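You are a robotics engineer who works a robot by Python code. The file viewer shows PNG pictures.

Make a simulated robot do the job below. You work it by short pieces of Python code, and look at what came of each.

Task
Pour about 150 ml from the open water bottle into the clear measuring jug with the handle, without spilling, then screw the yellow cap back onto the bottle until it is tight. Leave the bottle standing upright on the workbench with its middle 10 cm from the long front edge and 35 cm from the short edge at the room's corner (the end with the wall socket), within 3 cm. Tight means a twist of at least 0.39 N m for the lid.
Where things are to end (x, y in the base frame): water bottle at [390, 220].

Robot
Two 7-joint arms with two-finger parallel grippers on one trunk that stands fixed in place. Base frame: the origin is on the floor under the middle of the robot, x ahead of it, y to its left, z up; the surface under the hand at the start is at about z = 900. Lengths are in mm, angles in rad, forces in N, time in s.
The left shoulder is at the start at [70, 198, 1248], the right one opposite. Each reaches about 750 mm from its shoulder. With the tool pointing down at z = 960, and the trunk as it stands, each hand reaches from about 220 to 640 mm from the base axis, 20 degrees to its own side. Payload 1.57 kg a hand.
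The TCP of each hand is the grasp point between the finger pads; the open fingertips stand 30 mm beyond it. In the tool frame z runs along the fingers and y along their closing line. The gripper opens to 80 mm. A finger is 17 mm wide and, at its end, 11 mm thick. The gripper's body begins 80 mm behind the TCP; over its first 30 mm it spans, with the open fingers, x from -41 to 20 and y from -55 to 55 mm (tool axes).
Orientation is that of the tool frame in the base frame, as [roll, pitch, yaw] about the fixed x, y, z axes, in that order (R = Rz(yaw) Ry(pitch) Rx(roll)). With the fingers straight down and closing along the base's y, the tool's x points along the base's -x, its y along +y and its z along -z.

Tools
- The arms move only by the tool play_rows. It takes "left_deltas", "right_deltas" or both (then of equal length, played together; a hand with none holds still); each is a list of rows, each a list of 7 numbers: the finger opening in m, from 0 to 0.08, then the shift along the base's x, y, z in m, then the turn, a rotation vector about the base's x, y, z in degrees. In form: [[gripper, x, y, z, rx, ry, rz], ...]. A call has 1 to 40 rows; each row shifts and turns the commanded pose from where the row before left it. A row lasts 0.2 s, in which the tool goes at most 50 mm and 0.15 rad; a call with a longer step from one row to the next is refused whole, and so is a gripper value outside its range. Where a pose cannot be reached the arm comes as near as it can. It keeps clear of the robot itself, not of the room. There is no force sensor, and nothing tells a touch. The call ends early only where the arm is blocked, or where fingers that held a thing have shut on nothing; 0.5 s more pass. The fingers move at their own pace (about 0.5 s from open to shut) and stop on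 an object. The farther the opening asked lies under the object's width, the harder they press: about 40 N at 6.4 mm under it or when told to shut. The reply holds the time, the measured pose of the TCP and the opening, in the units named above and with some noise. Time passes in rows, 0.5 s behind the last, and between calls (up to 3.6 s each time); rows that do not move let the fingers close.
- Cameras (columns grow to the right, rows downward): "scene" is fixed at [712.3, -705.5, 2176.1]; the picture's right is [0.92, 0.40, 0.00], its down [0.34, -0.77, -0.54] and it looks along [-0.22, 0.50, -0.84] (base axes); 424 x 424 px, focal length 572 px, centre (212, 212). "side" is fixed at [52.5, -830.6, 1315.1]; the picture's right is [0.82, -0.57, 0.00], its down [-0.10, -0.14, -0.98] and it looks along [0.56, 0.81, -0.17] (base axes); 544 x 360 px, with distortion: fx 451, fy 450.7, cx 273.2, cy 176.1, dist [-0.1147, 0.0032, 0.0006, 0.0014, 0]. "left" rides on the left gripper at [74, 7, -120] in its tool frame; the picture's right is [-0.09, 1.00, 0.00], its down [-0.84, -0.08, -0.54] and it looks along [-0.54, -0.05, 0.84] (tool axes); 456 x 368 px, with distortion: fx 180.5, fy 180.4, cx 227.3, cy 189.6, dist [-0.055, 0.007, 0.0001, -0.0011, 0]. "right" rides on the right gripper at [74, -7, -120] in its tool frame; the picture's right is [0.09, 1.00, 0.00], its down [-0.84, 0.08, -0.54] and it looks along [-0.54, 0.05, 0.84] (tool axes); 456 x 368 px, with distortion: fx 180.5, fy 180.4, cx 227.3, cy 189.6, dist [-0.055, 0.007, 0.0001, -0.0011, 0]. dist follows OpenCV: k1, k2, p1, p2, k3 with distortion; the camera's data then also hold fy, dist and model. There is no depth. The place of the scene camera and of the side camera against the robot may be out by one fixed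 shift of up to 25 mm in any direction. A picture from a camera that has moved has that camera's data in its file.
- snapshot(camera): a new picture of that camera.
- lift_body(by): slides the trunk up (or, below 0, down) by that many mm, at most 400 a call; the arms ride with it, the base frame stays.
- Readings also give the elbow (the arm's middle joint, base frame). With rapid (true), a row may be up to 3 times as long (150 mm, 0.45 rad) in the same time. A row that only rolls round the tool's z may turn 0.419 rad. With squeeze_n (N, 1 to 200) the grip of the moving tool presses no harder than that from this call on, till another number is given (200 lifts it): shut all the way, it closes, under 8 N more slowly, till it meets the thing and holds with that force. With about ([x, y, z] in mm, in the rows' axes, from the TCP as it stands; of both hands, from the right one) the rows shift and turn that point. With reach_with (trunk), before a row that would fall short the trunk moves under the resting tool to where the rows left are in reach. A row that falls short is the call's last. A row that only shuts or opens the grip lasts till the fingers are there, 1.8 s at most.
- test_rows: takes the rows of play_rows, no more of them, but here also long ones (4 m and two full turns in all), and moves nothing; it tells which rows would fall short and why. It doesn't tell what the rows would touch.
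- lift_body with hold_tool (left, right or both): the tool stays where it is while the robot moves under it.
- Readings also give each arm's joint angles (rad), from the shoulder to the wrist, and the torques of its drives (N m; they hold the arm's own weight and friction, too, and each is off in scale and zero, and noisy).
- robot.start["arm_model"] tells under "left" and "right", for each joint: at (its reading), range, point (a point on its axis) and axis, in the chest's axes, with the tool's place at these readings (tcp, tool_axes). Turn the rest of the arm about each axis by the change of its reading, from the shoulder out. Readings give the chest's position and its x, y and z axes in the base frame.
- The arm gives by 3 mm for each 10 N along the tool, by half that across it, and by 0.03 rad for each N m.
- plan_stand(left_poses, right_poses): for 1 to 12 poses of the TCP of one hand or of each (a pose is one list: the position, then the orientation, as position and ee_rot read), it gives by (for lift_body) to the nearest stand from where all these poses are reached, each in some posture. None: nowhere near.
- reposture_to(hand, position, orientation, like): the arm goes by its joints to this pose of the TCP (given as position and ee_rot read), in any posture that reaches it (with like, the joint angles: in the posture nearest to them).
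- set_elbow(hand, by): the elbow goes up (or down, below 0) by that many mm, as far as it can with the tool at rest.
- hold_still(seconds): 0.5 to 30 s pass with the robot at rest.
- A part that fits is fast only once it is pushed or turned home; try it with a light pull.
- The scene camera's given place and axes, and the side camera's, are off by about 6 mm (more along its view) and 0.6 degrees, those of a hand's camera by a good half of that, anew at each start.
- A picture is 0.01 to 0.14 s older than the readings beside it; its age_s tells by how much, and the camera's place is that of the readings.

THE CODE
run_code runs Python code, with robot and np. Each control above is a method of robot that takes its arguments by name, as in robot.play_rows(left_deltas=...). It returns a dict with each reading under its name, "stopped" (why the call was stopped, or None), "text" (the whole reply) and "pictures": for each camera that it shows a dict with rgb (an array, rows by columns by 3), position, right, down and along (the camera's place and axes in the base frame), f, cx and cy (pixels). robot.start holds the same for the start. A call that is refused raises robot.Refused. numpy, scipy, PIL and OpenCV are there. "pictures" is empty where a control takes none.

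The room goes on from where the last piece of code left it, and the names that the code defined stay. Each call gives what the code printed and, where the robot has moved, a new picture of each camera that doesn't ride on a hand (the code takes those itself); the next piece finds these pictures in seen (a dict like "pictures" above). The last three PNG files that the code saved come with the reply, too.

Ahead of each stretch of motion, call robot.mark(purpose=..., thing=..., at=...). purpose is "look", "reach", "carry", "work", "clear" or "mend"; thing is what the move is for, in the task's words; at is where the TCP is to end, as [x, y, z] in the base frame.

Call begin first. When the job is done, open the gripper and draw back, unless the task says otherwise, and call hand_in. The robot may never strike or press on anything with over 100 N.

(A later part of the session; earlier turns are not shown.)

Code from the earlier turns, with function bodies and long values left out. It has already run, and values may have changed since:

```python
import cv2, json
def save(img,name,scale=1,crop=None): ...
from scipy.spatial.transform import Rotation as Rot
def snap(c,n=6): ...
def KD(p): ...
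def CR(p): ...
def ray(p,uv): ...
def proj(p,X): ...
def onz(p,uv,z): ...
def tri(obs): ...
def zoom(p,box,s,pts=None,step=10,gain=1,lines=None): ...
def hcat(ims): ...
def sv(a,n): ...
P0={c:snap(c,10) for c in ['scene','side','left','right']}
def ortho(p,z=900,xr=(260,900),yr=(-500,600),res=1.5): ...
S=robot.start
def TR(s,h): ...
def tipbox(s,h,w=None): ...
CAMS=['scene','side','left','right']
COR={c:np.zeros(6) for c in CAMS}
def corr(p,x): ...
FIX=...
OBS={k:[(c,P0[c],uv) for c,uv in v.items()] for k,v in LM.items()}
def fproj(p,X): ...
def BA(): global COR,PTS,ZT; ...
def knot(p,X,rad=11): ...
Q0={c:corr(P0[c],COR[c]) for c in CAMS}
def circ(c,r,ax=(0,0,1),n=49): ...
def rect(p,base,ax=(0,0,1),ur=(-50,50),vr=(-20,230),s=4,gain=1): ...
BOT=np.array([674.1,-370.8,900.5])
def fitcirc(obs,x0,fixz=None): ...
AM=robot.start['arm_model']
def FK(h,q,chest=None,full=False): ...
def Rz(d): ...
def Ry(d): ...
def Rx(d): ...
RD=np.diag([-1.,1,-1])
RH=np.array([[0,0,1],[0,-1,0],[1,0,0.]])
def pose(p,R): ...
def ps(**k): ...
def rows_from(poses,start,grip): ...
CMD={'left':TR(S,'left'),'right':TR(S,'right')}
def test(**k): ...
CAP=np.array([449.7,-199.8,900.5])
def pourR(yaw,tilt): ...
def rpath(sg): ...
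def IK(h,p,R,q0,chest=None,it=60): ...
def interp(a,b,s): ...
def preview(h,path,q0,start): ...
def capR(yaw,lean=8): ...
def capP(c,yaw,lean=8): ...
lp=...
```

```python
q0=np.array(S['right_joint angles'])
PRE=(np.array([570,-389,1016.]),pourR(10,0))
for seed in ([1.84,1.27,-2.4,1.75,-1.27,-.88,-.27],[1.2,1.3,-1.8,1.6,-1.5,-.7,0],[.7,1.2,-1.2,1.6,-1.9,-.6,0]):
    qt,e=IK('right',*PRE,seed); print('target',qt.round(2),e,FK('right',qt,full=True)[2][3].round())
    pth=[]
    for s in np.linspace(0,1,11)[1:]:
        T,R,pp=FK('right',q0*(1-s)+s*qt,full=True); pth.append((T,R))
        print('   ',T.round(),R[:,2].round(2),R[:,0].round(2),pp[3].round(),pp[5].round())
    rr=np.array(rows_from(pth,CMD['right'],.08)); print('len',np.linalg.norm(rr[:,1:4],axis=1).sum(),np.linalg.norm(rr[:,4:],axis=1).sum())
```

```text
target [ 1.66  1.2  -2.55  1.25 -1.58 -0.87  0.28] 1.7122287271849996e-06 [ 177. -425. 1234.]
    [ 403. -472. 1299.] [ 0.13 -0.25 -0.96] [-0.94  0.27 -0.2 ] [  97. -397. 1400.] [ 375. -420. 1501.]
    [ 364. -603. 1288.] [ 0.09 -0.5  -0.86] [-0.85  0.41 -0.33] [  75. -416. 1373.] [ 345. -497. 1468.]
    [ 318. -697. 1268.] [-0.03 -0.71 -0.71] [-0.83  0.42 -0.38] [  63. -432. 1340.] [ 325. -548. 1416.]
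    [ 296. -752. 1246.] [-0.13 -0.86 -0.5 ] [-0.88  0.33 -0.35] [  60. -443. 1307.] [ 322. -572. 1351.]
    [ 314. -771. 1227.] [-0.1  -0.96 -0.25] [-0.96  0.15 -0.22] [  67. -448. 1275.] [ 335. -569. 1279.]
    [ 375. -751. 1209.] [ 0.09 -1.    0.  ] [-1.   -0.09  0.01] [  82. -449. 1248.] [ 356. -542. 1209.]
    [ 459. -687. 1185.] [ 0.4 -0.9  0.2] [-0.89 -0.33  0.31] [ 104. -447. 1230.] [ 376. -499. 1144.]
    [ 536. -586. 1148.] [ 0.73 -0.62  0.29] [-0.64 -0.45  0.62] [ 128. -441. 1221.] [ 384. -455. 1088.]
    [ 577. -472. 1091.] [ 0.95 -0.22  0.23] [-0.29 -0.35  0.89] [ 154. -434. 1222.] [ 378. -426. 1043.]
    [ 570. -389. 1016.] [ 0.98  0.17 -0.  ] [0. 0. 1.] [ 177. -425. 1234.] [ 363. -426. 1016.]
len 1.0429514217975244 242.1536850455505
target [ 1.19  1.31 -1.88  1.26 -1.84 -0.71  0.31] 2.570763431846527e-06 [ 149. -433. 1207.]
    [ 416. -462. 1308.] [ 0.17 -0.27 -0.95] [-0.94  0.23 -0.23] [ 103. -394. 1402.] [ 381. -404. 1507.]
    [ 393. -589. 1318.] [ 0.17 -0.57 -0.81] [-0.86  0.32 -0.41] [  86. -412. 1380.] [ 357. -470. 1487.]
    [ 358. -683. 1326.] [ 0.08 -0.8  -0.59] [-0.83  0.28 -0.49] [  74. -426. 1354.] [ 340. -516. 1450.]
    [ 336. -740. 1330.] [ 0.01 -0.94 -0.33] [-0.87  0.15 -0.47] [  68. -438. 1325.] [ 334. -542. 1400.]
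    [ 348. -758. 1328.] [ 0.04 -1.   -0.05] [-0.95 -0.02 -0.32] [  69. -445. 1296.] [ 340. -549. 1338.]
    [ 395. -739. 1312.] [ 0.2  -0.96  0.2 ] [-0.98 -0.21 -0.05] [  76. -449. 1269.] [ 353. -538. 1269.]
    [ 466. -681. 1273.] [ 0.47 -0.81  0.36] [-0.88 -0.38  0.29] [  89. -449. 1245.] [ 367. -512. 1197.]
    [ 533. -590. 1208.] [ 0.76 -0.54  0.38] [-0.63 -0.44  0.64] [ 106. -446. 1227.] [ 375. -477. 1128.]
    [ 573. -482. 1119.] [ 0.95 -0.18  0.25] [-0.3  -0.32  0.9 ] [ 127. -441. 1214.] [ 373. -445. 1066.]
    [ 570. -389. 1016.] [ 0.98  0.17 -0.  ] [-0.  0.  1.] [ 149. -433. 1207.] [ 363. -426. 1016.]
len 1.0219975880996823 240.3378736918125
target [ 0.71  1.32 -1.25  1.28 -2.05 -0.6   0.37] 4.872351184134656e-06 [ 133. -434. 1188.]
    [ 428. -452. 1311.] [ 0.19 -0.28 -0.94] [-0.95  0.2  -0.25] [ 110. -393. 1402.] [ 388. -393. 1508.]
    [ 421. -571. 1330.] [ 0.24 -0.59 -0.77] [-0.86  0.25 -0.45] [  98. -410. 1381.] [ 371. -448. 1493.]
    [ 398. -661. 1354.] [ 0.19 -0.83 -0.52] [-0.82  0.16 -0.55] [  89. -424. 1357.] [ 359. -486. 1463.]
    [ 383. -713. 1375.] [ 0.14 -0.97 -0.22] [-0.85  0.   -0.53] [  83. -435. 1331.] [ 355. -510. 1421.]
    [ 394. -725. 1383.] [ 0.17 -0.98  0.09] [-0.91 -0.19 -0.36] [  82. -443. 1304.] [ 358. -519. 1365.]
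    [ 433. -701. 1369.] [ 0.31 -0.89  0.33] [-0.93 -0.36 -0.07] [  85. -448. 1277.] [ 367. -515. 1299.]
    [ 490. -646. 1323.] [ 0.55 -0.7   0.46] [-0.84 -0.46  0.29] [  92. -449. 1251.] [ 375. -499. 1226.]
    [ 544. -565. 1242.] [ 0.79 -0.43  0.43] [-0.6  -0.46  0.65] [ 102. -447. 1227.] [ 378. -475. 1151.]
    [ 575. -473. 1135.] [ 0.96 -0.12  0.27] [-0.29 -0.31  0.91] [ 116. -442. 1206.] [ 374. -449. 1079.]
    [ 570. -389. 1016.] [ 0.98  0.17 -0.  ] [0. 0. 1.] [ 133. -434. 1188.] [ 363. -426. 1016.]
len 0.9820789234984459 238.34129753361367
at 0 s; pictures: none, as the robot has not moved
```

```python
def ease(n,a=.25):
    t=(np.arange(n)+.5)/n; v=np.minimum(1,np.minimum(t,1-t)/a); v=np.sin(v*np.pi/2); return np.cumsum(v)/v.sum()
def rreach(ss,bulge):
    p0,R0=CMD['right']; rv=Rot.from_matrix(PRE[1]@R0.T).as_rotvec()
    if (Rot.from_rotvec(rv/2).as_matrix()@R0)[1,2]>0: rv=rv/np.linalg.norm(rv)*(np.linalg.norm(rv)-2*np.pi)
    return [(p0*(1-s)+s*PRE[0]+np.array([0,-bulge,0])*np.sin(np.pi*s),Rot.from_rotvec(rv*s).as_matrix()@R0) for s in ss]
rest=[([674,-371,1015],pourR(10,0)),([660,-360,1060],pourR(10,0)),([520,-80,1060],pourR(55,0)),([505,-20,1070],pourR(60,50)),([497,-4,1080],pourR(60,92)),([500,-50,1060],pourR(55,0)),([445,-95,1015],pourR(50,0)),([445-90*.64,-95-90*.77,1015],pourR(50,0))]
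for b in (0,60,120):
    print('bulge',b); pth=rreach(np.linspace(0,1,9)[1:],b)
    preview('right',pth+rest,q0,CMD['right']); print(test(right=pth+rest))
    pth=rreach(ease(27,.2),b)
    for sg in (1,-1): print(sg,test(right=pth+[(PRE[0],pourR(10,sg*t)) for t in range(30,361,30)]))
```

```text
bulge 0
[ 427. -330. 1264.] [-0.24  2.34  0.6   1.81  2.08 -1.7   0.28] 0.0 [ 136. -368. 1421.]
[ 448. -339. 1228.] [-0.26  2.34  0.51  2.05  1.76 -1.56  0.18] 0.0 [ 141. -368. 1419.]
[ 468. -347. 1193.] [-0.29  2.35  0.34  2.26  1.34 -1.43  0.14] 0.0 [ 147. -370. 1414.]
[ 488. -355. 1158.] [-0.37  2.37  0.1   2.36  0.8  -1.32  0.17] 0.0 [ 161. -371. 1406.]
[ 509. -364. 1122.] [-0.53  2.4  -0.13  2.3   0.21 -1.27  0.23] 0.0 [ 185. -370. 1390.]
[ 529. -372. 1087.] [-0.75  2.43 -0.26  2.07 -0.28 -1.26  0.31] 0.0 [ 215. -367. 1365.]
[ 550. -381. 1051.] [-1.01  2.48 -0.31  1.74 -0.62 -1.3   0.4 ] 0.0 [ 247. -358. 1328.]
[ 570. -389. 1016.] [-1.15  2.41 -0.21  1.31 -0.99 -1.28  0.41] 0.227 [ 248. -369. 1297.]
[ 674 -371 1015] [-1.15  2.57 -0.12  0.97 -0.87 -1.1   0.56] 0.666 [ 271. -337. 1307.]
[ 660 -360 1060] [-1.15  2.57 -0.12  1.09 -0.92 -1.04  0.53] 0.265 [ 271. -337. 1307.]
[ 520  -80 1060] [-1.15  2.57  0.25  1.57 -1.57 -1.09  0.34] 0.024 [ 276. -329. 1310.]
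[ 505  -20 1070] [-1.15  2.57  0.42  1.61 -1.61 -0.97 -0.57] 0.099 [ 277. -325. 1312.]
[ 497   -4 1080] [-1.15  2.57  0.45  1.67 -1.58 -0.92 -1.35] 0.064 [ 277. -324. 1313.]
[ 500  -50 1060] [-1.15  2.57  0.3   1.67 -1.51 -1.05  0.21] 0.037 [ 276. -328. 1310.]
[ 445  -95 1015] [-1.15  2.57  0.07  1.8  -1.4  -1.32  0.02] 0.153 [ 273. -333. 1308.]
[ 387. -164. 1015.] [-1.15  2.43 -0.17  1.87 -1.59 -1.46  0.02] 0.0 [ 251. -365. 1299.]
right hand would fall short: row 8, 9, 10, 11, 12, 13, 14, 15, 16 (row 8: joint 1 at its end (1 is at the shoulder); short by 13.0 mm and 0.122 rad; another posture of the arm reaches the last pose; with reach_with the robot looks for a place from which the rows are in reach)
1 right hand would fall short: row 25, 26, 27, 28, 29, 30, 31, 32, 33, 34, 35, 36, 37, 38, 39 (row 25: joint 1 at its end (1 is at the shoulder); short by 5.0 mm and 0.052 rad; another posture of the arm reaches the last pose; with reach_with the robot looks for a place from which the rows are in reach)
-1 right hand would fall short: row 25, 26, 27, 28, 29, 30, 31, 32, 33, 34, 35, 36, 37, 38, 39 (row 25: joint 1 at its end (1 is at the shoulder); short by 5.0 mm and 0.052 rad; another posture of the arm reaches the last pose; with reach_with the robot looks for a place from which the rows are in reach)
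bulge 60
[ 427. -353. 1264.] [-0.23  2.29  0.57  1.79  2.04 -1.72  0.22] 0.0 [ 133. -376. 1414.]
[ 448. -381. 1228.] [-0.22  2.24  0.44  2.02  1.67 -1.57  0.07] 0.0 [ 130. -388. 1402.]
[ 468. -402. 1193.] [-0.2   2.17  0.21  2.22  1.2  -1.42 -0.01] 0.0 [ 126. -401. 1385.]
[ 488. -415. 1158.] [-0.23  2.13 -0.08  2.29  0.63 -1.28 -0.02] 0.0 [ 127. -411. 1369.]
[ 509. -419. 1122.] [-0.38  2.11 -0.27  2.2   0.03 -1.15  0.03] 0.0 [ 139. -417. 1351.]
[ 529. -415. 1087.] [-0.64  2.09 -0.26  1.96 -0.48 -1.09  0.13] 0.0 [ 162. -418. 1327.]
[ 550. -404. 1051.] [-0.96  2.17 -0.15  1.64 -0.86 -1.11  0.26] 0.0 [ 199. -407. 1304.]
[ 570. -389. 1016.] [-1.15  2.32 -0.1   1.29 -1.1  -1.21  0.36] 0.215 [ 234. -384. 1291.]
[ 674 -371 1015] [-1.15  2.57 -0.12  0.97 -0.87 -1.1   0.56] 0.666 [ 271. -337. 1307.]
[ 660 -360 1060] [-1.15  2.57 -0.12  1.09 -0.92 -1.04  0.53] 0.265 [ 271. -337. 1307.]
[ 520  -80 1060] [-1.15  2.57  0.25  1.57 -1.57 -1.09  0.34] 0.024 [ 276. -329. 1310.]
[ 505  -20 1070] [-1.15  2.57  0.42  1.61 -1.61 -0.97 -0.57] 0.099 [ 277. -325. 1312.]
[ 497   -4 1080] [-1.15  2.57  0.45  1.67 -1.58 -0.92 -1.35] 0.064 [ 277. -324. 1313.]
[ 500  -50 1060] [-1.15  2.57  0.3   1.67 -1.51 -1.05  0.21] 0.037 [ 276. -328. 1310.]
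[ 445  -95 1015] [-1.15  2.57  0.07  1.8  -1.4  -1.32  0.02] 0.153 [ 273. -333. 1308.]
[ 387. -164. 1015.] [-1.15  2.43 -0.17  1.87 -1.59 -1.46  0.02] 0.0 [ 251. -365. 1299.]
every row is in reach
1 right hand would fall short: row 25, 26, 27, 28, 29, 30, 31, 32, 33, 34, 35, 36, 37, 38, 39 (row 25: joint 1 at its end (1 is at the shoulder); short by 6.0 mm and 0.052 rad; another posture of the arm reaches the last pose; with reach_with the robot looks for a place from which the rows are in reach)
-1 right hand would fall short: row 25, 26, 27, 28, 29, 30, 31, 32, 33, 34, 35, 36, 37, 38, 39 (row 25: joint 1 at its end (1 is at the shoulder); short by 6.0 mm and 0.052 rad; another posture of the arm reaches the last pose; with reach_with the robot looks for a place from which the rows are in reach)
bulge 120
[ 427. -376. 1264.] [-0.22  2.25  0.55  1.76  1.99 -1.73  0.16] 0.0 [ 130. -383. 1407.]
[ 448. -423. 1228.] [-0.18  2.15  0.37  1.97  1.59 -1.58 -0.04] 0.0 [ 121. -403. 1385.]
[ 468. -458. 1193.] [-0.1   2.01  0.08  2.14  1.08 -1.41 -0.18] 0.0 [ 108. -424. 1353.]
[ 488. -475. 1158.] [ 0.    1.92 -0.31  2.18  0.52 -1.2  -0.24] 0.0 [  96. -436. 1325.]
[ 509. -475. 1122.] [-0.06  1.87 -0.53  2.07 -0.08 -0.99 -0.17] 0.0 [  97. -442. 1306.]
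[ 529. -457. 1087.] [-0.18  1.67 -0.5   1.82 -0.68 -0.82 -0.14] 0.0 [  96. -448. 1255.]
[ 550. -427. 1051.] [-0.08  1.39 -0.45  1.53 -1.44 -0.54  0.01] 0.0 [  90. -442. 1188.]
[ 570. -389. 1016.] [ 0.29  1.26 -0.68  1.31 -2.32 -0.49  0.48] 0.0 [ 117. -431. 1166.]
[ 674 -371 1015] [ 0.83  0.9  -0.94  0.85 -2.8  -0.42  0.84] 0.0 [ 208. -380. 1143.]
[ 660 -360 1060] [ 0.79  1.06 -0.9   1.15 -2.69 -0.26  0.79] 0.0 [ 182. -406. 1161.]
[ 520  -80 1060] [ 0.99  1.11 -1.32  1.73 -2.86 -0.41  0.96] 0.001 [ 187. -410. 1179.]
[ 505  -20 1070] [ 1.08  1.   -1.4   1.77 -2.86 -0.33  0.09] 0.0 [ 211. -394. 1178.]
[ 497   -4 1080] [ 1.08  0.99 -1.38  1.83 -2.86 -0.26 -0.64] 0.0 [ 212. -393. 1177.]
[ 500  -50 1060] [ 1.23  1.07 -1.68  1.75 -2.41 -0.43  0.55] 0.0 [ 204. -405. 1197.]
[ 445  -95 1015] [ 0.98  1.25 -1.64  1.84 -2.27 -0.57  0.26] 0.0 [ 155. -427. 1187.]
[ 387. -164. 1015.] [ 0.96  1.54 -1.72  1.95 -2.43 -0.75  0.38] 0.0 [  96. -447. 1224.]
every row is in reach
1 right hand would fall short: row 35, 36, 37, 38, 39 (row 35: joint 5, 7 at its end (1 is at the shoulder); short by 1.0 mm and 0.349 rad; another posture of the arm reaches the last pose; with reach_with the robot looks for a place from which the rows are in reach)
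-1 right hand would fall short: row 33, 34, 35, 36, 37, 38, 39 (row 33: joint 7 at its end (1 is at the shoulder); short by 1.0 mm and 0.436 rad; another posture of the arm reaches the last pose; with reach_with the robot looks for a place from which the rows are in reach)
at 0 s; pictures: scene, side
```

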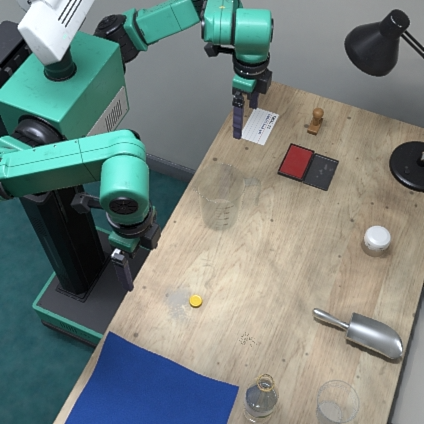

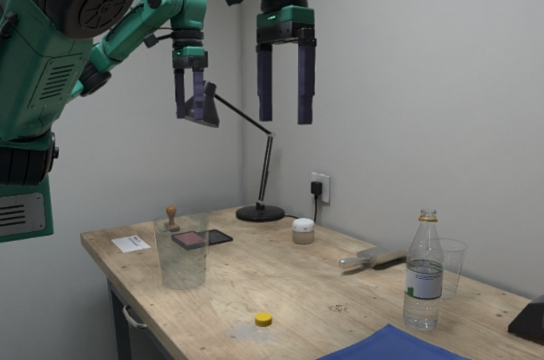

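```python
def FKJ(h,q):
    m=AM[h]; R=np.eye(3); t=np.zeros(3); P_=[];A_=[]
    for i in range(7):
        p=np.array(m['point'][i]); a=np.array(m['axis'][i]); a/=np.linalg.norm(a)
        P_.append(R@p+t);A_.append(R@a)
        Ri=cv2.Rodrigues(a*(q[i]-m['at'][i]))[0]; t=t+R@(p-Ri@p); R=R@Ri
    T=R@np.array(m['tcp'])+t; A_=np.array(A_);P_=np.array(P_)
    cp=np.array(S['chest position'])
    return T+cp,R@np.array(m['tool_axes']).T,np.vstack([np.cross(A_,T-P_).T/300,A_.T]),P_+cp
def IK(h,p,R,q0,chest=None,it=60):
    q=np.array(q0,float); lo,hi=np.array(AM[h]['range']).T
    for k in range(it):
        T,RR,J,_=FKJ(h,q); e=np.r_[(p-T)/300,Rot.from_matrix(R@RR.T).as_rotvec()]
        if np.linalg.norm(e)<5e-4: break
        dq=J.T@np.linalg.solve(J@J.T+1e-3*np.eye(6),e); q=np.clip(q+dq*min(1,.2/np.abs(dq).max()),lo,hi)
    return q,np.linalg.norm(e)
for b in (100,120,140,160,180,210):
  for bx in (0,-30,30):
    ss=np.linspace(0,1,41)[1:]; pth=[(p+[bx*np.sin(np.pi*s),0,0],R) for (p,R),s in zip(rreach(ss,b),ss)]
    q=q0
    for p,R in pth: q,e=IK('right',p,R,q,it=15)
    print(b,bx,q.round(2),round(e,3),FKJ('right',q)[3][3].round(), test(right=pth[1::2]+rest)[:80])
```

```text
100 0 [-1.15  2.26 -0.03  1.29 -1.16 -1.16  0.34] 0.227 [ 226. -391. 1288.] every row is in reach
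100 -30 [ 0.34  1.28 -0.76  1.3  -2.27 -0.5   0.46] 0.0 [ 120. -432. 1169.] every row is in reach
100 30 [-1.15  2.29 -0.07  1.29 -1.12 -1.19  0.35] 0.224 [ 231. -387. 1290.] right hand would fall short: row 20, 21, 22, 23, 24, 25, 26, 27, 28 (row 20: joi
120 0 [ 0.3   1.26 -0.69  1.31 -2.31 -0.49  0.48] 0.0 [ 117. -431. 1166.] every row is in reach
120 -30 [ 0.42  1.29 -0.86  1.3  -2.22 -0.53  0.44] 0.0 [ 123. -433. 1174.] every row is in reach
120 30 [-1.15  2.28 -0.05  1.29 -1.14 -1.18  0.35] 0.225 [ 228. -389. 1289.] right hand would fall short: row 20, 21, 22, 23, 24, 25, 26, 27, 28 (row 20: joi
140 0 [ 0.35  1.28 -0.77  1.3  -2.26 -0.51  0.46] 0.0 [ 120. -432. 1170.] every row is in reach
140 -30 [ 0.48  1.3  -0.96  1.29 -2.17 -0.55  0.42] 0.0 [ 125. -433. 1177.] every row is in reach
140 30 [-1.15  2.27 -0.04  1.29 -1.15 -1.17  0.35] 0.226 [ 227. -390. 1288.] every row is in reach
160 0 [ 0.41  1.29 -0.85  1.3  -2.22 -0.52  0.44] 0.0 [ 122. -433. 1173.] every row is in reach
160 -30 [ 0.55  1.31 -1.04  1.29 -2.13 -0.56  0.4 ] 0.0 [ 128. -434. 1181.] every row is in reach
160 30 [-1.15  2.27 -0.04  1.29 -1.15 -1.17  0.34] 0.226 [ 227. -391. 1288.] every row is in reach
180 0 [ 0.46  1.3  -0.92  1.29 -2.19 -0.54  0.42] 0.0 [ 124. -433. 1176.] every row is in reach
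180 -30 [ 0.61  1.31 -1.12  1.28 -2.1  -0.58  0.39] 0.0 [ 130. -434. 1183.] every row is in reach
180 30 [ 0.29  1.26 -0.68  1.31 -2.32 -0.49  0.49] 0.0 [ 117. -431. 1166.] every row is in reach
210 0 [ 0.53  1.31 -1.01  1.29 -2.15 -0.56  0.41] 0.0 [ 127. -433. 1180.] every row is in reach
210 -30 [ 0.69  1.32 -1.23  1.28 -2.06 -0.6   0.37] 0.0 [ 133. -434. 1187.] every row is in reach
210 30 [ 0.33  1.27 -0.74  1.3  -2.28 -0.5   0.47] 0.0 [ 119. -432. 1169.] every row is in reach
at 0 s; pictures: scene, side
```

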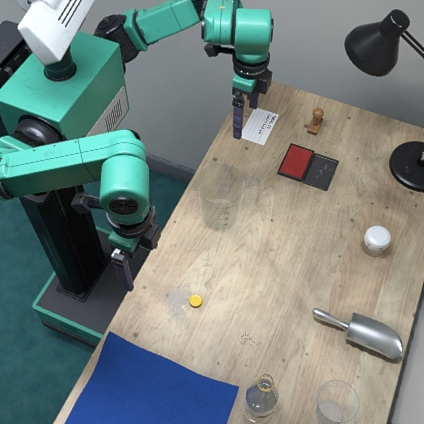

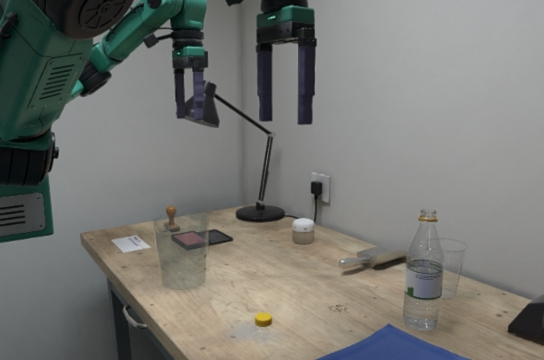

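```python
GR={'left':.08,'right':.08}; LAST=dict(S); LOG=[]
def show(r):
    print('t',r.get('t'),'stopped',r['stopped'],'chest',r.get('chest position'))
    for h in ('left','right'):
        p,R=TR(r,h); print(' ',h,p,'err',(p-CMD[h][0]).round(1),Rot.from_matrix(R@CMD[h][1].T).as_rotvec(degrees=True).round(2),'w',r[h+'_width'],'\n     q',r[h+'_joint angles'],'tau',r[h+'_joint torques'],'elbow',r[h+'_elbow'])
def play(left=None,right=None,gl=None,gr=None,quiet=False,**kw):
    global LAST
    a={}
    for h,pth,g in (('left',left,gl),('right',right,gr)):
        if pth is not None: a[h+'_deltas']=rows_from(pth,CMD[h],GR[h] if g is None else g)
    r=robot.play_rows(**a,**kw)
    for h,pth in (('left',left),('right',right)):
        if pth is not None: CMD[h]=(np.array(pth[-1][0],float),pth[-1][1]); GR[h]=a[h+'_deltas'][-1][0]
    LAST=r; LOG.append(r)
    if not quiet or r['stopped']: show(r)
    if r['stopped']: print(r['text'])
    return r
def look(c,n=8):
    p=snap(c,n); q=corr(p,COR[c]); q['raw']=p; return q
ss=ease(27,.2)
rp=[(p+[-30*np.sin(np.pi*s),0,0],R) for (p,R),s in zip(rreach(ss,150),ss)]
Lpre=capP(CAP+[0,0,55],-55)
lp=[]
for s in ss:
    p,R=interp(CMD['left'],Lpre,s); p[2]+=30*np.sin(np.pi*s); lp.append((p,R))
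tt=test(left=lp,right=rp); print(tt)
if tt.startswith('every'):
    robot.mark(purpose='reach',thing='water bottle (right hand) and yellow cap (left hand)',at=[674,-371,1016])
    r=play(left=lp,right=rp,gl=.056)
    print(r['text'])
    Q1={c:look(c) for c in CAMS}; S1=r
    sv(np.vstack([zoom(Q1[c],(0,0,456,368),2,step=50) for c in ('left','right')]),'a.png')
```

```text
every row is in reach
t 6.6 stopped None chest [3.7, -3.3, 1248.5]
  left [ 445.4 -197.7  986.2] err [-1.9 -1.3  1. ] [0.2  0.18 0.19] w 55.9 
     q [1.573, -0.321, -1.78, 1.101, 1.604, -1.258, 0.473] tau [11.56, 0.32, 5.58, -1.18, -0.74, 0.06, -0.09] elbow [297.7, 92.2, 1241.6]
  right [ 567.8 -387.8 1016.2] err [-2.2  1.2  0.2] [ 0.18  0.13 -0.23] w 80.1 
     q [0.504, 1.325, -1.004, 1.318, -2.105, -0.56, 0.372] tau [6.87, 8.22, 4.56, 0.72, 0.69, -0.69, 0.07] elbow [122.0, -435.6, 1179.1]
t: 6.6
left_position: [445.4, -197.7, 986.2]
left_ee_rot: [-3.141, 0.135, 2.185]
left_width: 55.9
left_joint angles: [1.573, -0.321, -1.78, 1.101, 1.604, -1.258, 0.473]
left_joint torques: [11.56, 0.32, 5.58, -1.18, -0.74, 0.06, -0.09]
left_elbow: [297.7, 92.2, 1241.6]
right_position: [567.8, -387.8, 1016.2]
right_ee_rot: [-2.034, -1.567, -0.937]
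right_width: 80.1
right_joint angles: [0.504, 1.325, -1.004, 1.318, -2.105, -0.56, 0.372]
right_joint torques: [6.87, 8.22, 4.56, 0.72, 0.69, -0.69, 0.07]
right_elbow: [122.0, -435.6, 1179.1]
left joints allow a turn about the tool's z of: [3.316, -2.443]
right joints allow a turn about the tool's z of: [2.618, -3.84]
trunk travel left (down, up): [-821.0, 119.0]
chest position: [3.7, -3.3, 1248.5]
chest axes: [[1.0, 0.0, -0.0024], [0.0, 1.0, 0.002], [0.0024, -0.002, 1.0]]
at 7 s; pictures: scene, side, a.png
```

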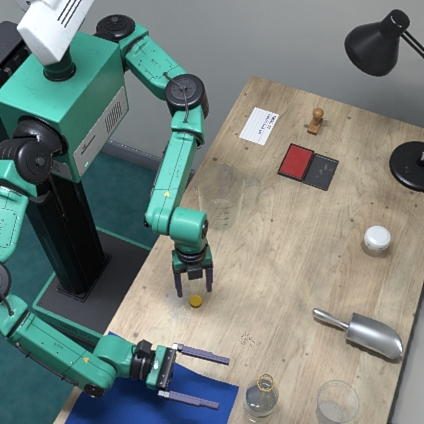

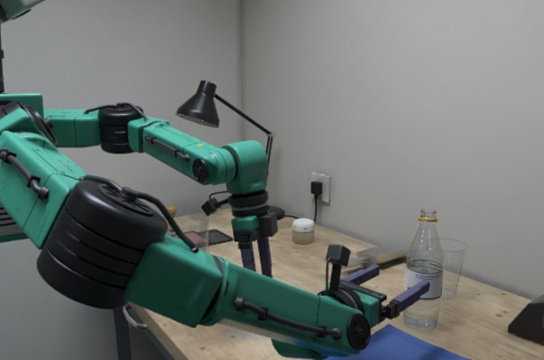

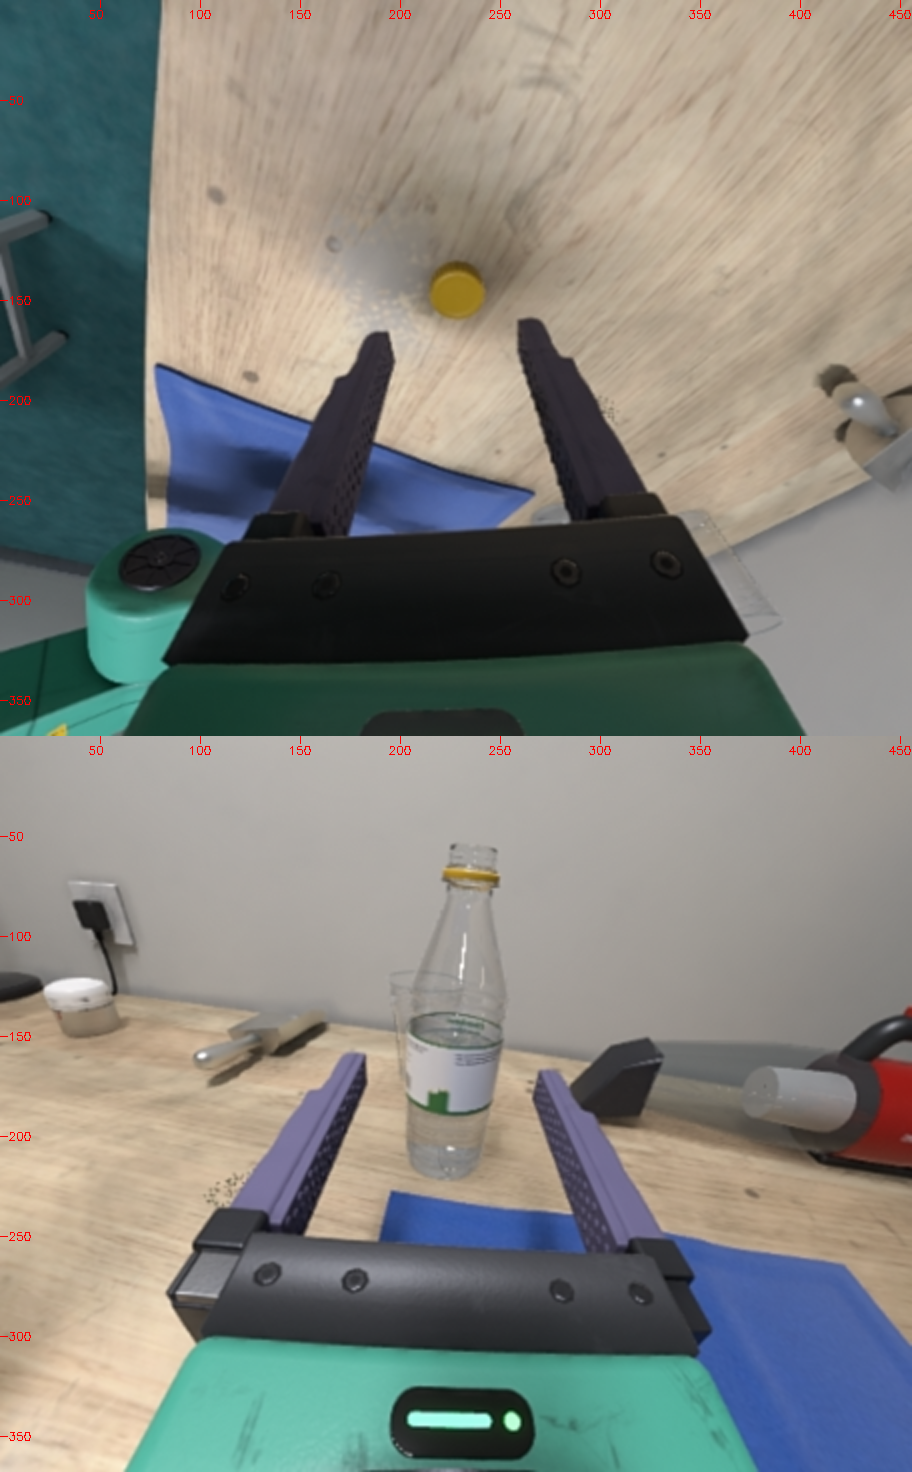

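```python
Q1['right']=look('right',25)
L=[circ(CAP+[0,0,13.3],15.3),circ(CAP,15.3)]
sv(hcat([zoom(Q1['left'],(205,120,255,170),12,step=5),zoom(Q1['left'],(205,120,255,170),12,step=5,lines=[proj(Q1['left'],l) for l in L])]),'a.png')
sv(hcat([rect(Q1['right'],BOT,gain=2.5),zoom(Q1['right'],(190,45,270,230),5,gain=1.5)]),'b.png')
B=tipbox(S1,'left')+tipbox(S1,'right')
sv(hcat([zoom(Q1['scene'],(165,275,240,415),7,lines=[proj(Q1['scene'],b) for b in B]),zoom(Q1['side'],(350,250,445,310),7,lines=[proj(Q1['side'],b) for b in B])]),'c.png')
for k in ['k0','k8']:
    print(k,PTS[k],knot(Q1['left'],PTS[k],8))
```

```text
k0 [ 357.83858635 -329.82627278  901.13476813] (array([ 358.880524  , -329.45115919,  901.13476813]), np.float32(0.20827371))
k8 [ 309.81359738 -124.02830092  901.10014637] (array([ 315.96222697, -132.48035333,  901.10014637]), np.float32(2.5343364e+07))
at 7 s; pictures: a.png, b.png, c.png
```

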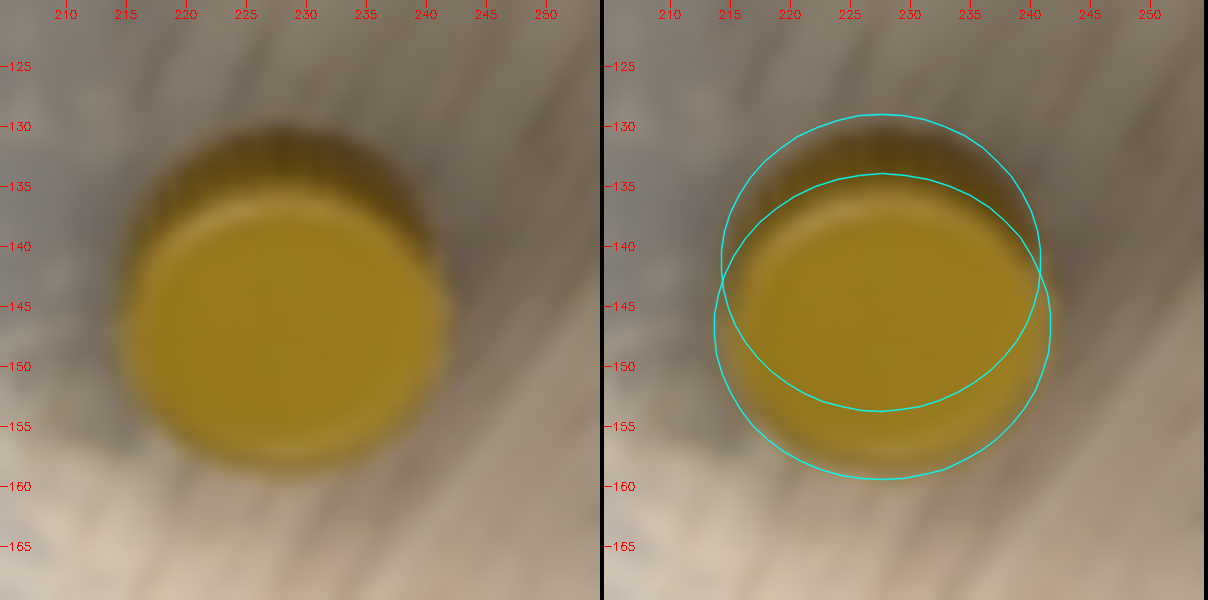

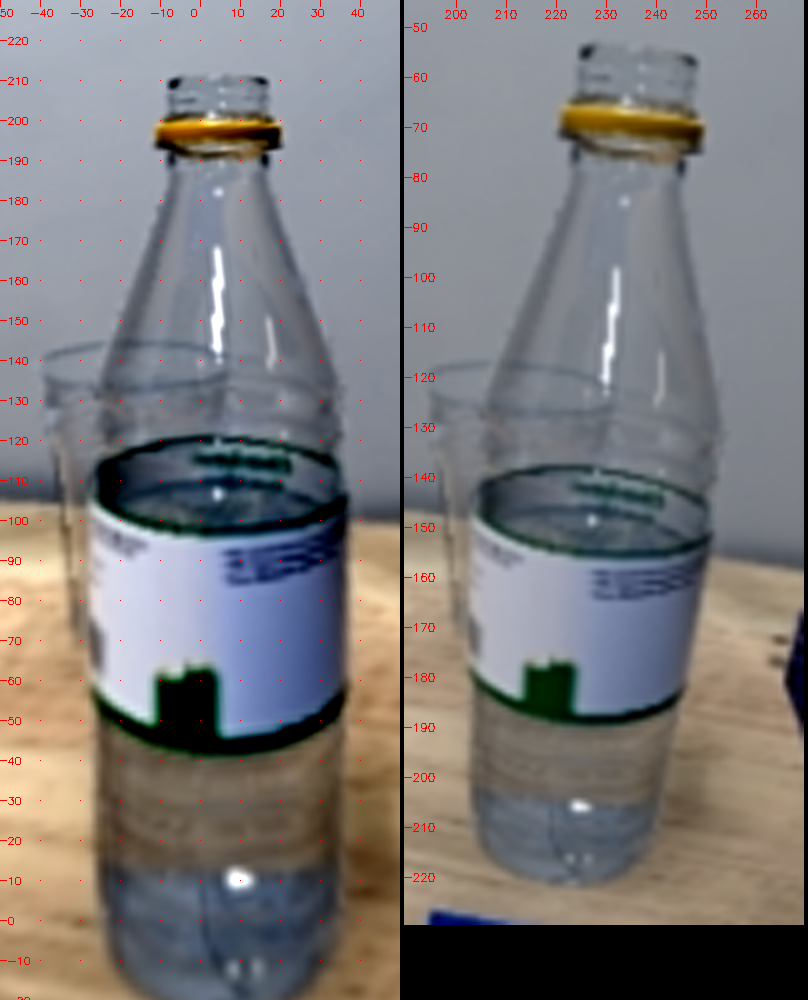

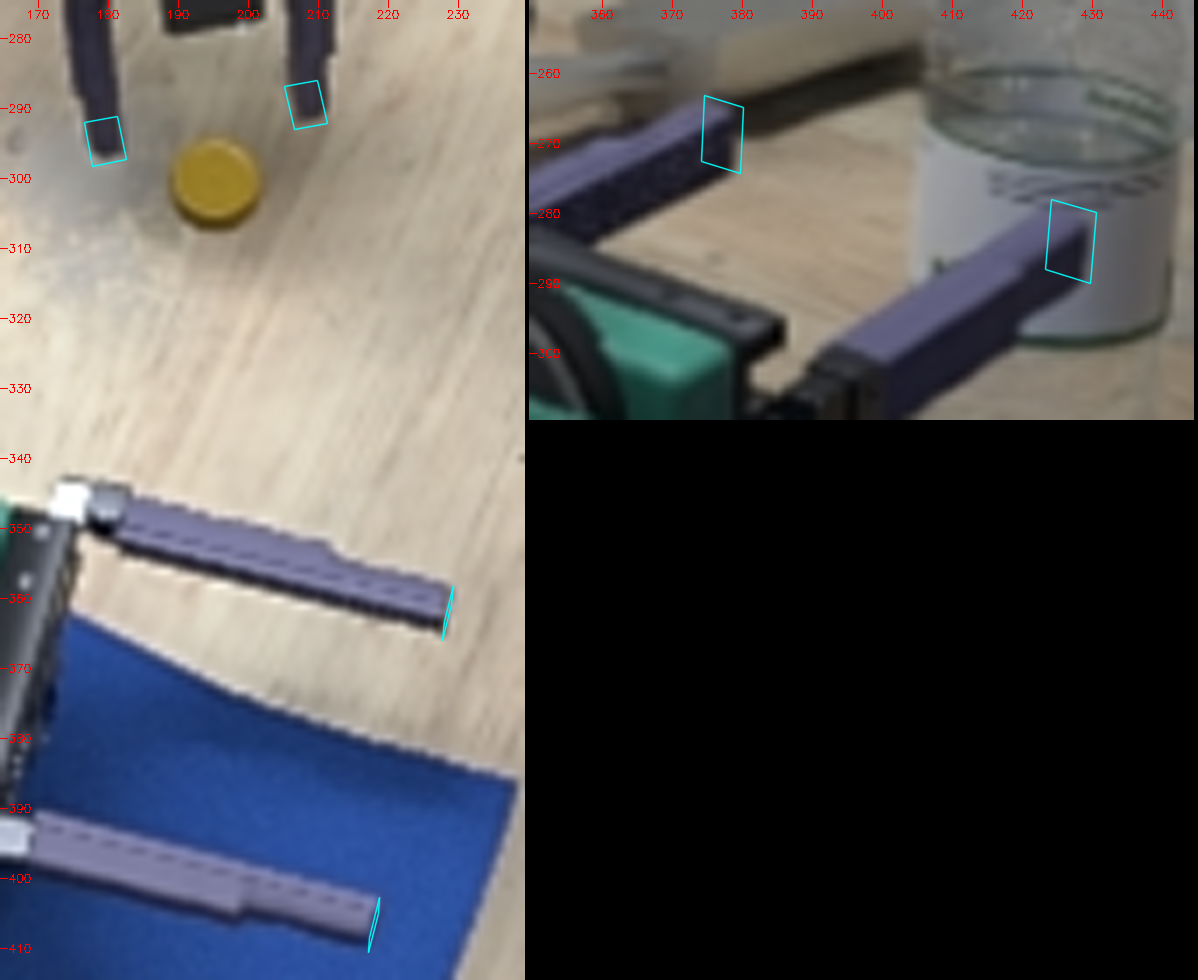

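```python
t1l,R1l=TR(S1,'left'); t1r,R1r=TR(S1,'right')
FIX+=[('scene',P0['scene'],t1r+R1r@[0,-45.3,30],(228.2,361.3),.6),('scene',P0['scene'],t1r+R1r@[0,45.3,30],(218,405.7),.6),
('scene',P0['scene'],t1l+R1l@[-7.8,-33.3,30],(180.0,296.8),.7),('scene',P0['scene'],t1l+R1l@[-7.8,33.3,30],(208.8,291.6),.7),
('side',P0['side'],t1r+R1r@[0,-40,30],(378.8,269.2),.8)]
OBS['mouth'].append(('right',Q1['right']['raw'],(236.3,55.3)))
OBS['cap'].append(('left',Q1['left']['raw'],(228.2,146.9)))
OBS['k0'].append(('left',Q1['left']['raw'],fproj(Q1['left'],knot(Q1['left'],PTS['k0'],8)[0])))
sv(hcat([zoom(Q1['left'],(255,180,285,210),12,step=5,pts=fproj(Q1['left'],PTS['blue'])),zoom(Q1['left'],(250,230,280,260),12,step=5,pts=fproj(Q1['left'],PTS['blue'])),zoom(Q1['right'],(180,212,210,242),12,step=5,pts=fproj(Q1['right'],PTS['blue']))]),'a.png')
BA()
for k in ['cap','mouth','blue','k0']: print(k,PTS[k].round(1),[np.round(fproj(corr(p,COR[c]),PTS[k])-uv,1) for c,p,uv in OBS[k]])
print([np.round(fproj(corr(p,COR[c]),X)-uv,1) for c,p,X,uv,s in FIX])
```

```text
rms 0.5719916162307161 ZT 899.5553595047423 shift [-12.23486877   6.98004835  -9.47515367]
scene [-7.79410e+00 -3.81980e+00  1.81625e+01  3.30000e-03 -7.10000e-03
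  4.70000e-03]
side [-1.54004e+01  9.13890e+00 -1.96670e+00  8.30000e-03 -5.70000e-03
 -3.40000e-03]
left [ 1.7973e+00 -1.3121e+00  2.3785e+00 -5.0000e-04  2.3000e-03 -2.0000e-03]
right [ 2.1569e+00 -1.2305e+00 -4.9571e+00  3.9000e-03 -4.6000e-03  5.4000e-03]
cap [ 450.7 -200.7  911.1] [array([ 0.3, -0.2]), array([0.1, 0. ]), array([ 0. , -0.2]), array([0.2, 0.1]), array([-0.1,  0.2])]
mouth [ 675.  -373.4 1110.8] [array([-0.6,  0.4]), array([-0.4,  0.5]), array([-0.1,  0.2]), array([-0. ,  0.8]), array([-0.7, -0. ])]
blue [ 621.  -346.   905.8] [array([ 0.3, -0. ]), array([-0.3, -0. ]), array([-0.1,  0.2]), array([-0.2, -0.2])]
k0 [ 358.2 -331.3  899.7] [array([0.2, 0.1]), array([0.1, 0. ]), array([-0.1, -0.1]), array([-0.1, -0.1])]
[array([-0.6,  0.1]), array([-0.6,  0.1]), array([-0.3, -0.8]), array([-0. , -0.5]), array([-0.6, -0.6]), array([-0.5, -0.1]), array([ 1.3, -0.3]), array([ 1.1, -0. ]), array([-0.7,  0.2]), array([-0.7, -0. ]), array([1.6, 0.4]), array([ 1.2, -0.2]), array([ 0.2, -0.2]), array([ 0.2, -0.7]), array([ 0.3, -0.2]), array([ 0. , -0.4]), array([ 0.2, -0. ]), array([-0.1, -0. ]), array([ 0. , -0.2])]
at 7 s; pictures: a.png
```

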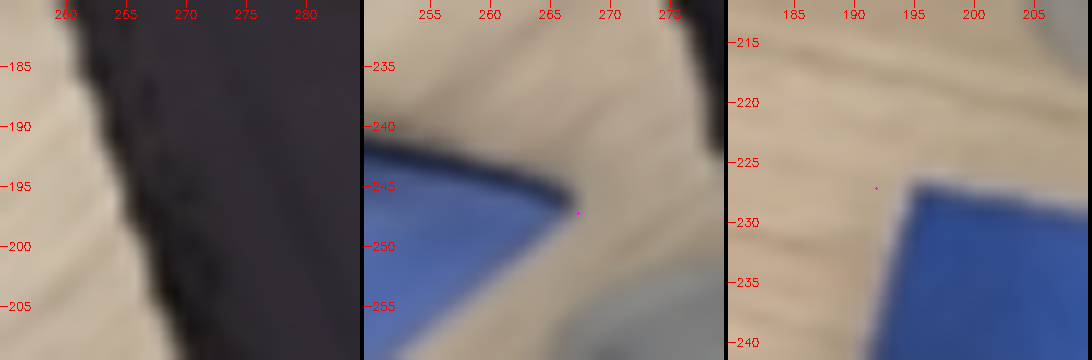

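```python
OBS['blue'].append(('right',Q1['right']['raw'],(194.6,226.5)))
BOT=np.array([675,-374.5,900.]); CAP=np.array([450.5,-200.3,900.])
def line(a,b,n,e=.4): return [interp(a,b,s) for s in ease(n,e)]
def resync(h,r=None):
    p,R=TR(LAST if r is None else r,h); CMD[h]=(p,CMD[h][1])
resync('left'); resync('right')
lp=line(CMD['left'],capP(CAP+[0,0,3.6],-55),7); rp=line(CMD['right'],(BOT+[0,0,115],pourR(10,0)),7)
tt=test(left=lp,right=rp); print(tt)
if tt.startswith('every'):
    robot.mark(purpose='reach',thing='water bottle (right hand) and yellow cap (left hand)',at=[675,-374.5,1015])
    r=play(left=lp,right=rp); S2=r
    Q2={c:look(c) for c in CAMS}
    L=[circ(CAP+[0,0,12.6],15.2),circ(CAP,15.2)]
    sv(hcat([zoom(Q2['left'],(180,140,280,210),6,lines=[proj(Q2['left'],l) for l in L]),zoom(Q2['scene'],(170,280,225,320),10)]),'a.png')
    sv(zoom(Q2['right'],(0,0,456,368),2.5,step=50),'b.png')
```

```text
every row is in reach
t 8.4 stopped None chest [4.6, -2.8, 1248.8]
  left [ 447.6 -196.   933.9] err [-0.5  0.9  0.6] [0.16 0.23 0.18] w 55.9 
     q [1.447, -0.365, -1.85, 0.995, 1.541, -1.183, 0.435] tau [11.57, -0.89, 5.04, -0.8, -0.7, 0.06, -0.07] elbow [288.9, 86.5, 1211.9]
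  right [ 674.2 -375.4 1015. ] err [-0.8 -0.9  0. ] [ 0.31  0.13 -0.34] w 80.1 
     q [0.927, 0.935, -1.159, 0.833, -2.55, -0.463, 0.735] tau [10.31, 5.23, 4.08, 1.37, 0.75, -0.52, -0.01] elbow [209.6, -382.0, 1155.5]
at 8 s; pictures: scene, side, a.png, b.png
```

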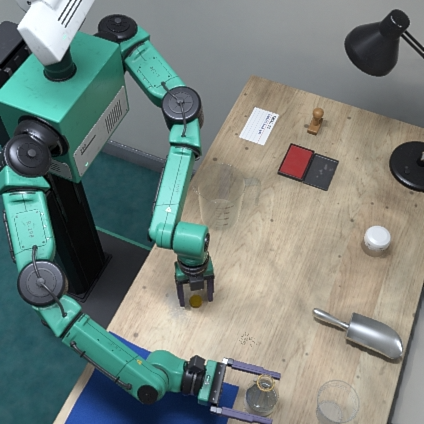

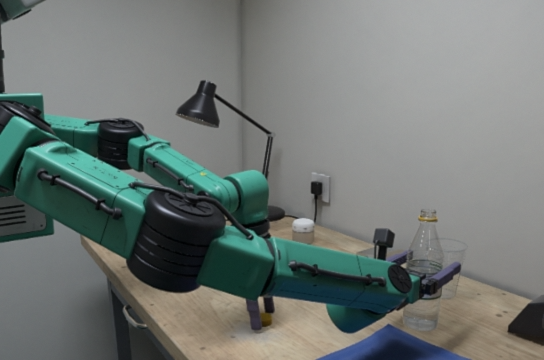

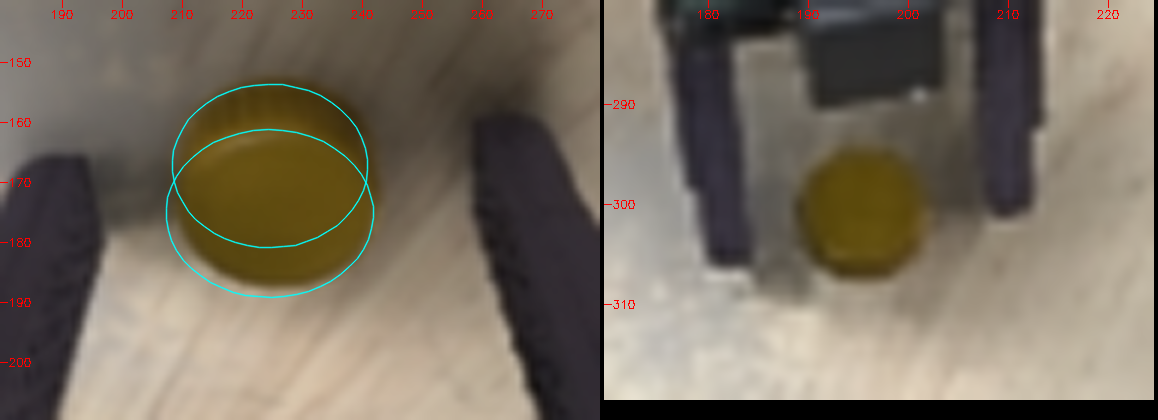

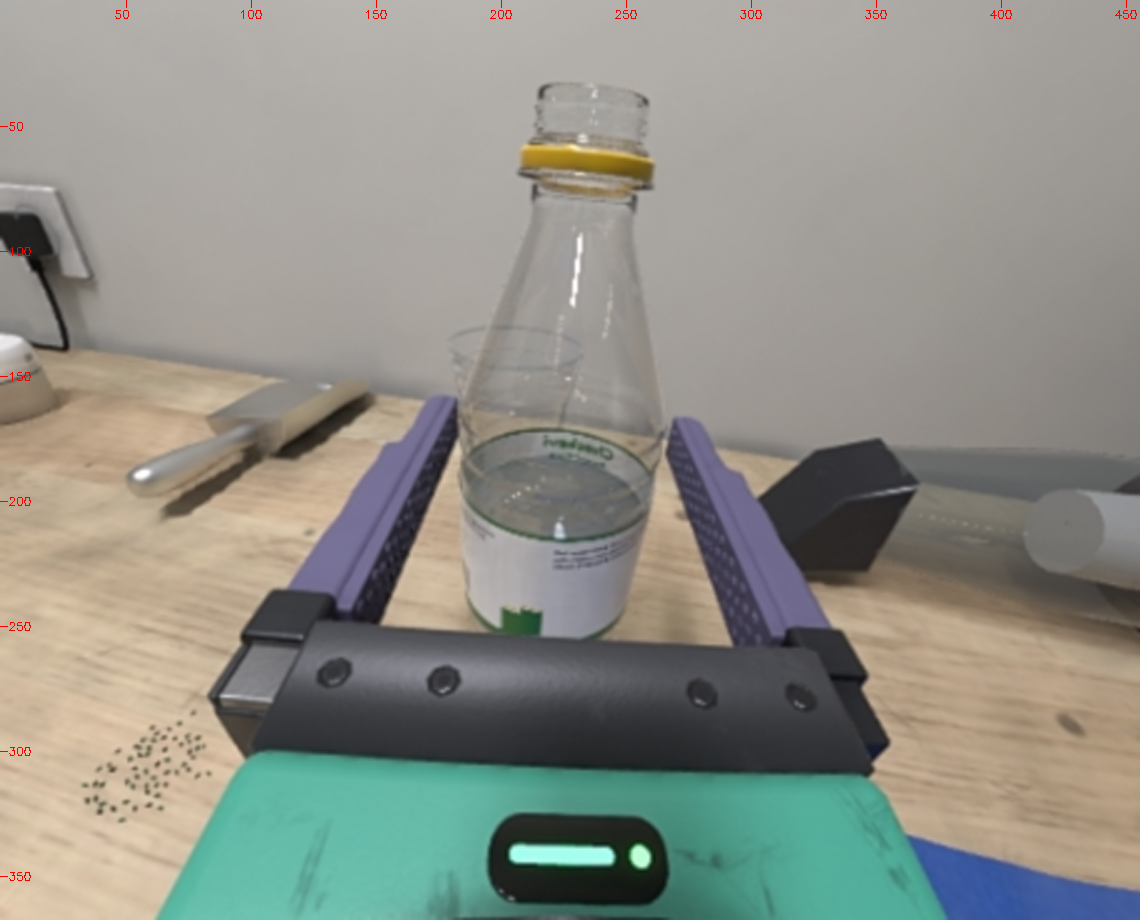

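```python
Q2['right']=look('right',25); Q2['side']=look('side',20); Q2['left']=look('left',20)
B=tipbox(S2,'left')
sv(hcat([zoom(Q2['side'],(240,298,285,338),14,step=5,gain=2),zoom(Q2['side'],(240,298,285,338),14,step=5,gain=2,lines=[proj(Q2['side'],b) for b in B+L])]),'a.png')
sv(rect(Q2['right'],BOT,ur=(-45,45),vr=(40,225),s=6,gain=2.5),'b.png')
sv(zoom(Q2['left'],(185,140,275,200),12,step=5,gain=2.5),'c.png')
```

```text
at 8 s; pictures: a.png, b.png, c.png
```

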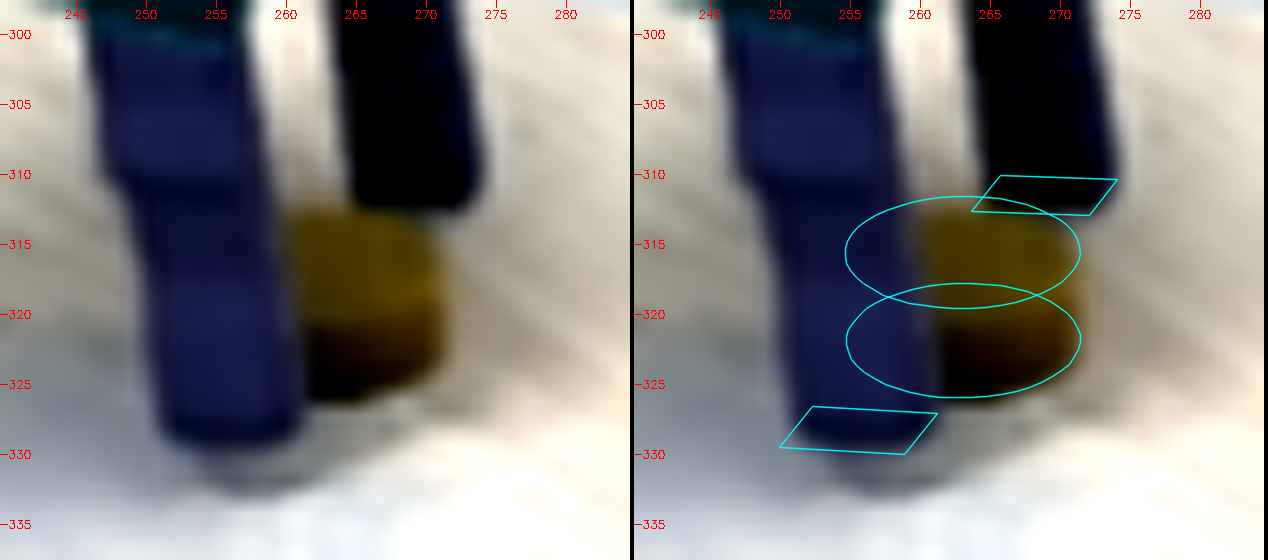

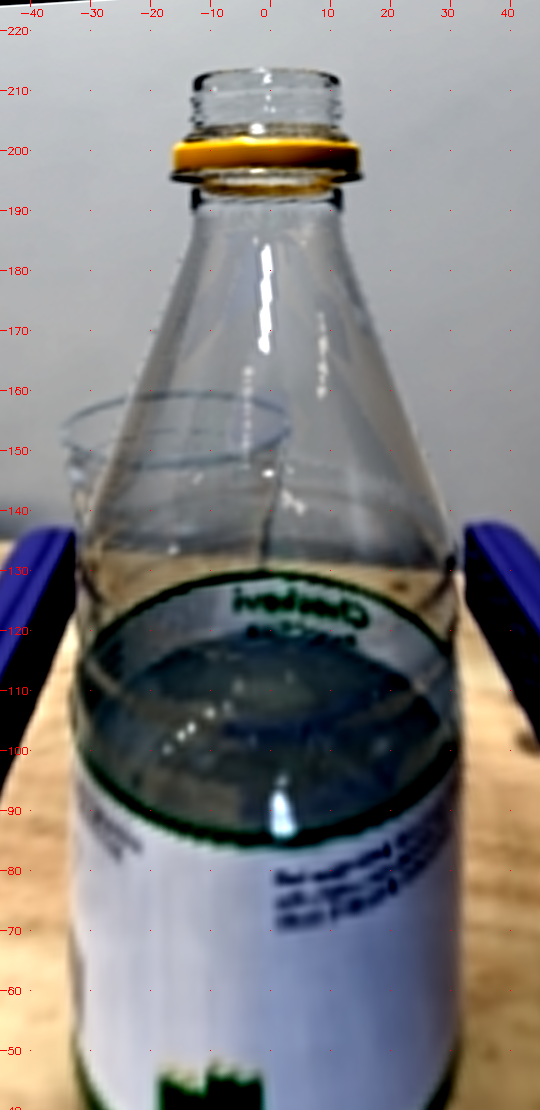

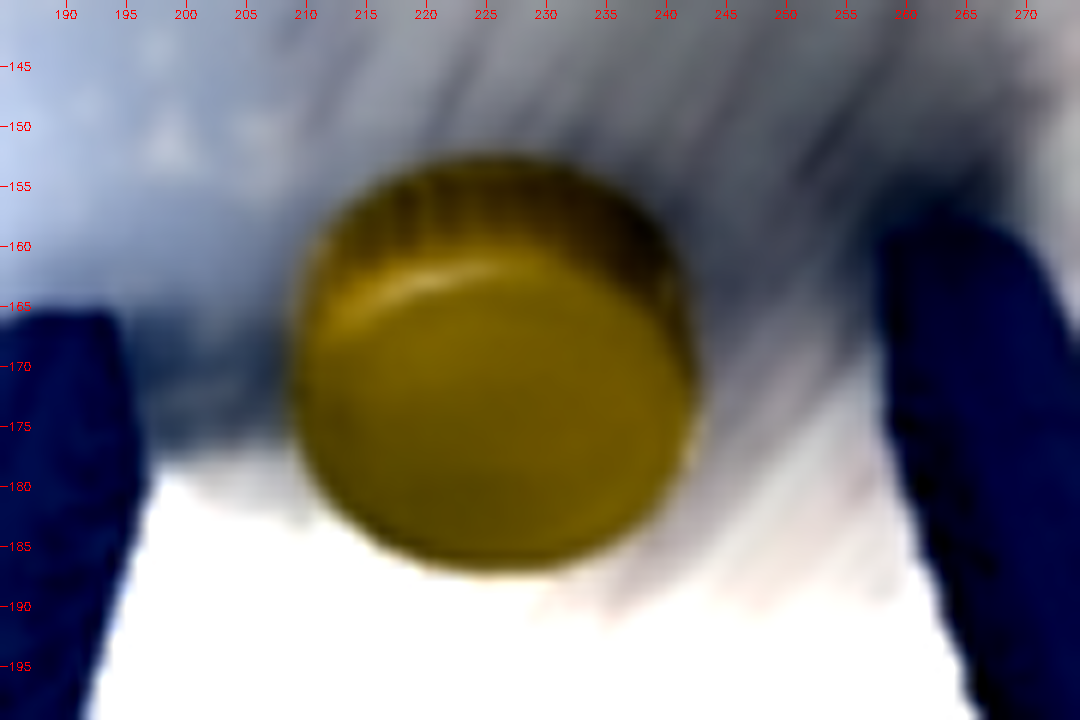

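```python
a=(CMD['left'][0]+[0,0,-2.3],CMD['left'][1])
r=play(left=[a]*5,right=[CMD['right']]*5,gl=[.046,.036,.028,.02,.02],gr=[.073,.066,.06,.054,.054]); S3=r
Q3={c:look(c,15) for c in CAMS}
sv(hcat([zoom(Q3['side'],(240,298,285,338),12,step=5,gain=2),zoom(Q3['left'],(195,140,260,200),10,step=5,gain=2.5)]),'a.png')
sv(hcat([rect(Q2['right'],BOT,ur=(-45,45),vr=(40,225),s=5,gain=2.5),rect(Q3['right'],BOT,ur=(-45,45),vr=(40,225),s=5,gain=2.5)]),'b.png')
```

```text
t 10.2 stopped None chest [3.7, -1.8, 1247.9]
  left [ 447.9 -195.2  930.5] err [-0.2  1.7 -0.5] [-0.18  0.12  0.22] w 30.3 
     q [1.466, -0.365, -1.883, 1.002, 1.578, -1.154, 0.435] tau [11.31, -0.94, 4.82, -0.85, -0.77, 0.04, -0.02] elbow [291.6, 85.4, 1216.1]
  right [ 674.3 -373.5 1016.8] err [-0.7  1.   1.8] [ 0.1   0.   -0.23] w 59.1 
     q [0.93, 0.935, -1.161, 0.831, -2.553, -0.463, 0.737] tau [9.55, 4.89, 3.12, 0.0, 0.47, -0.11, 0.02] elbow [211.6, -384.5, 1158.7]
at 10 s; pictures: scene, side, a.png, b.png
```

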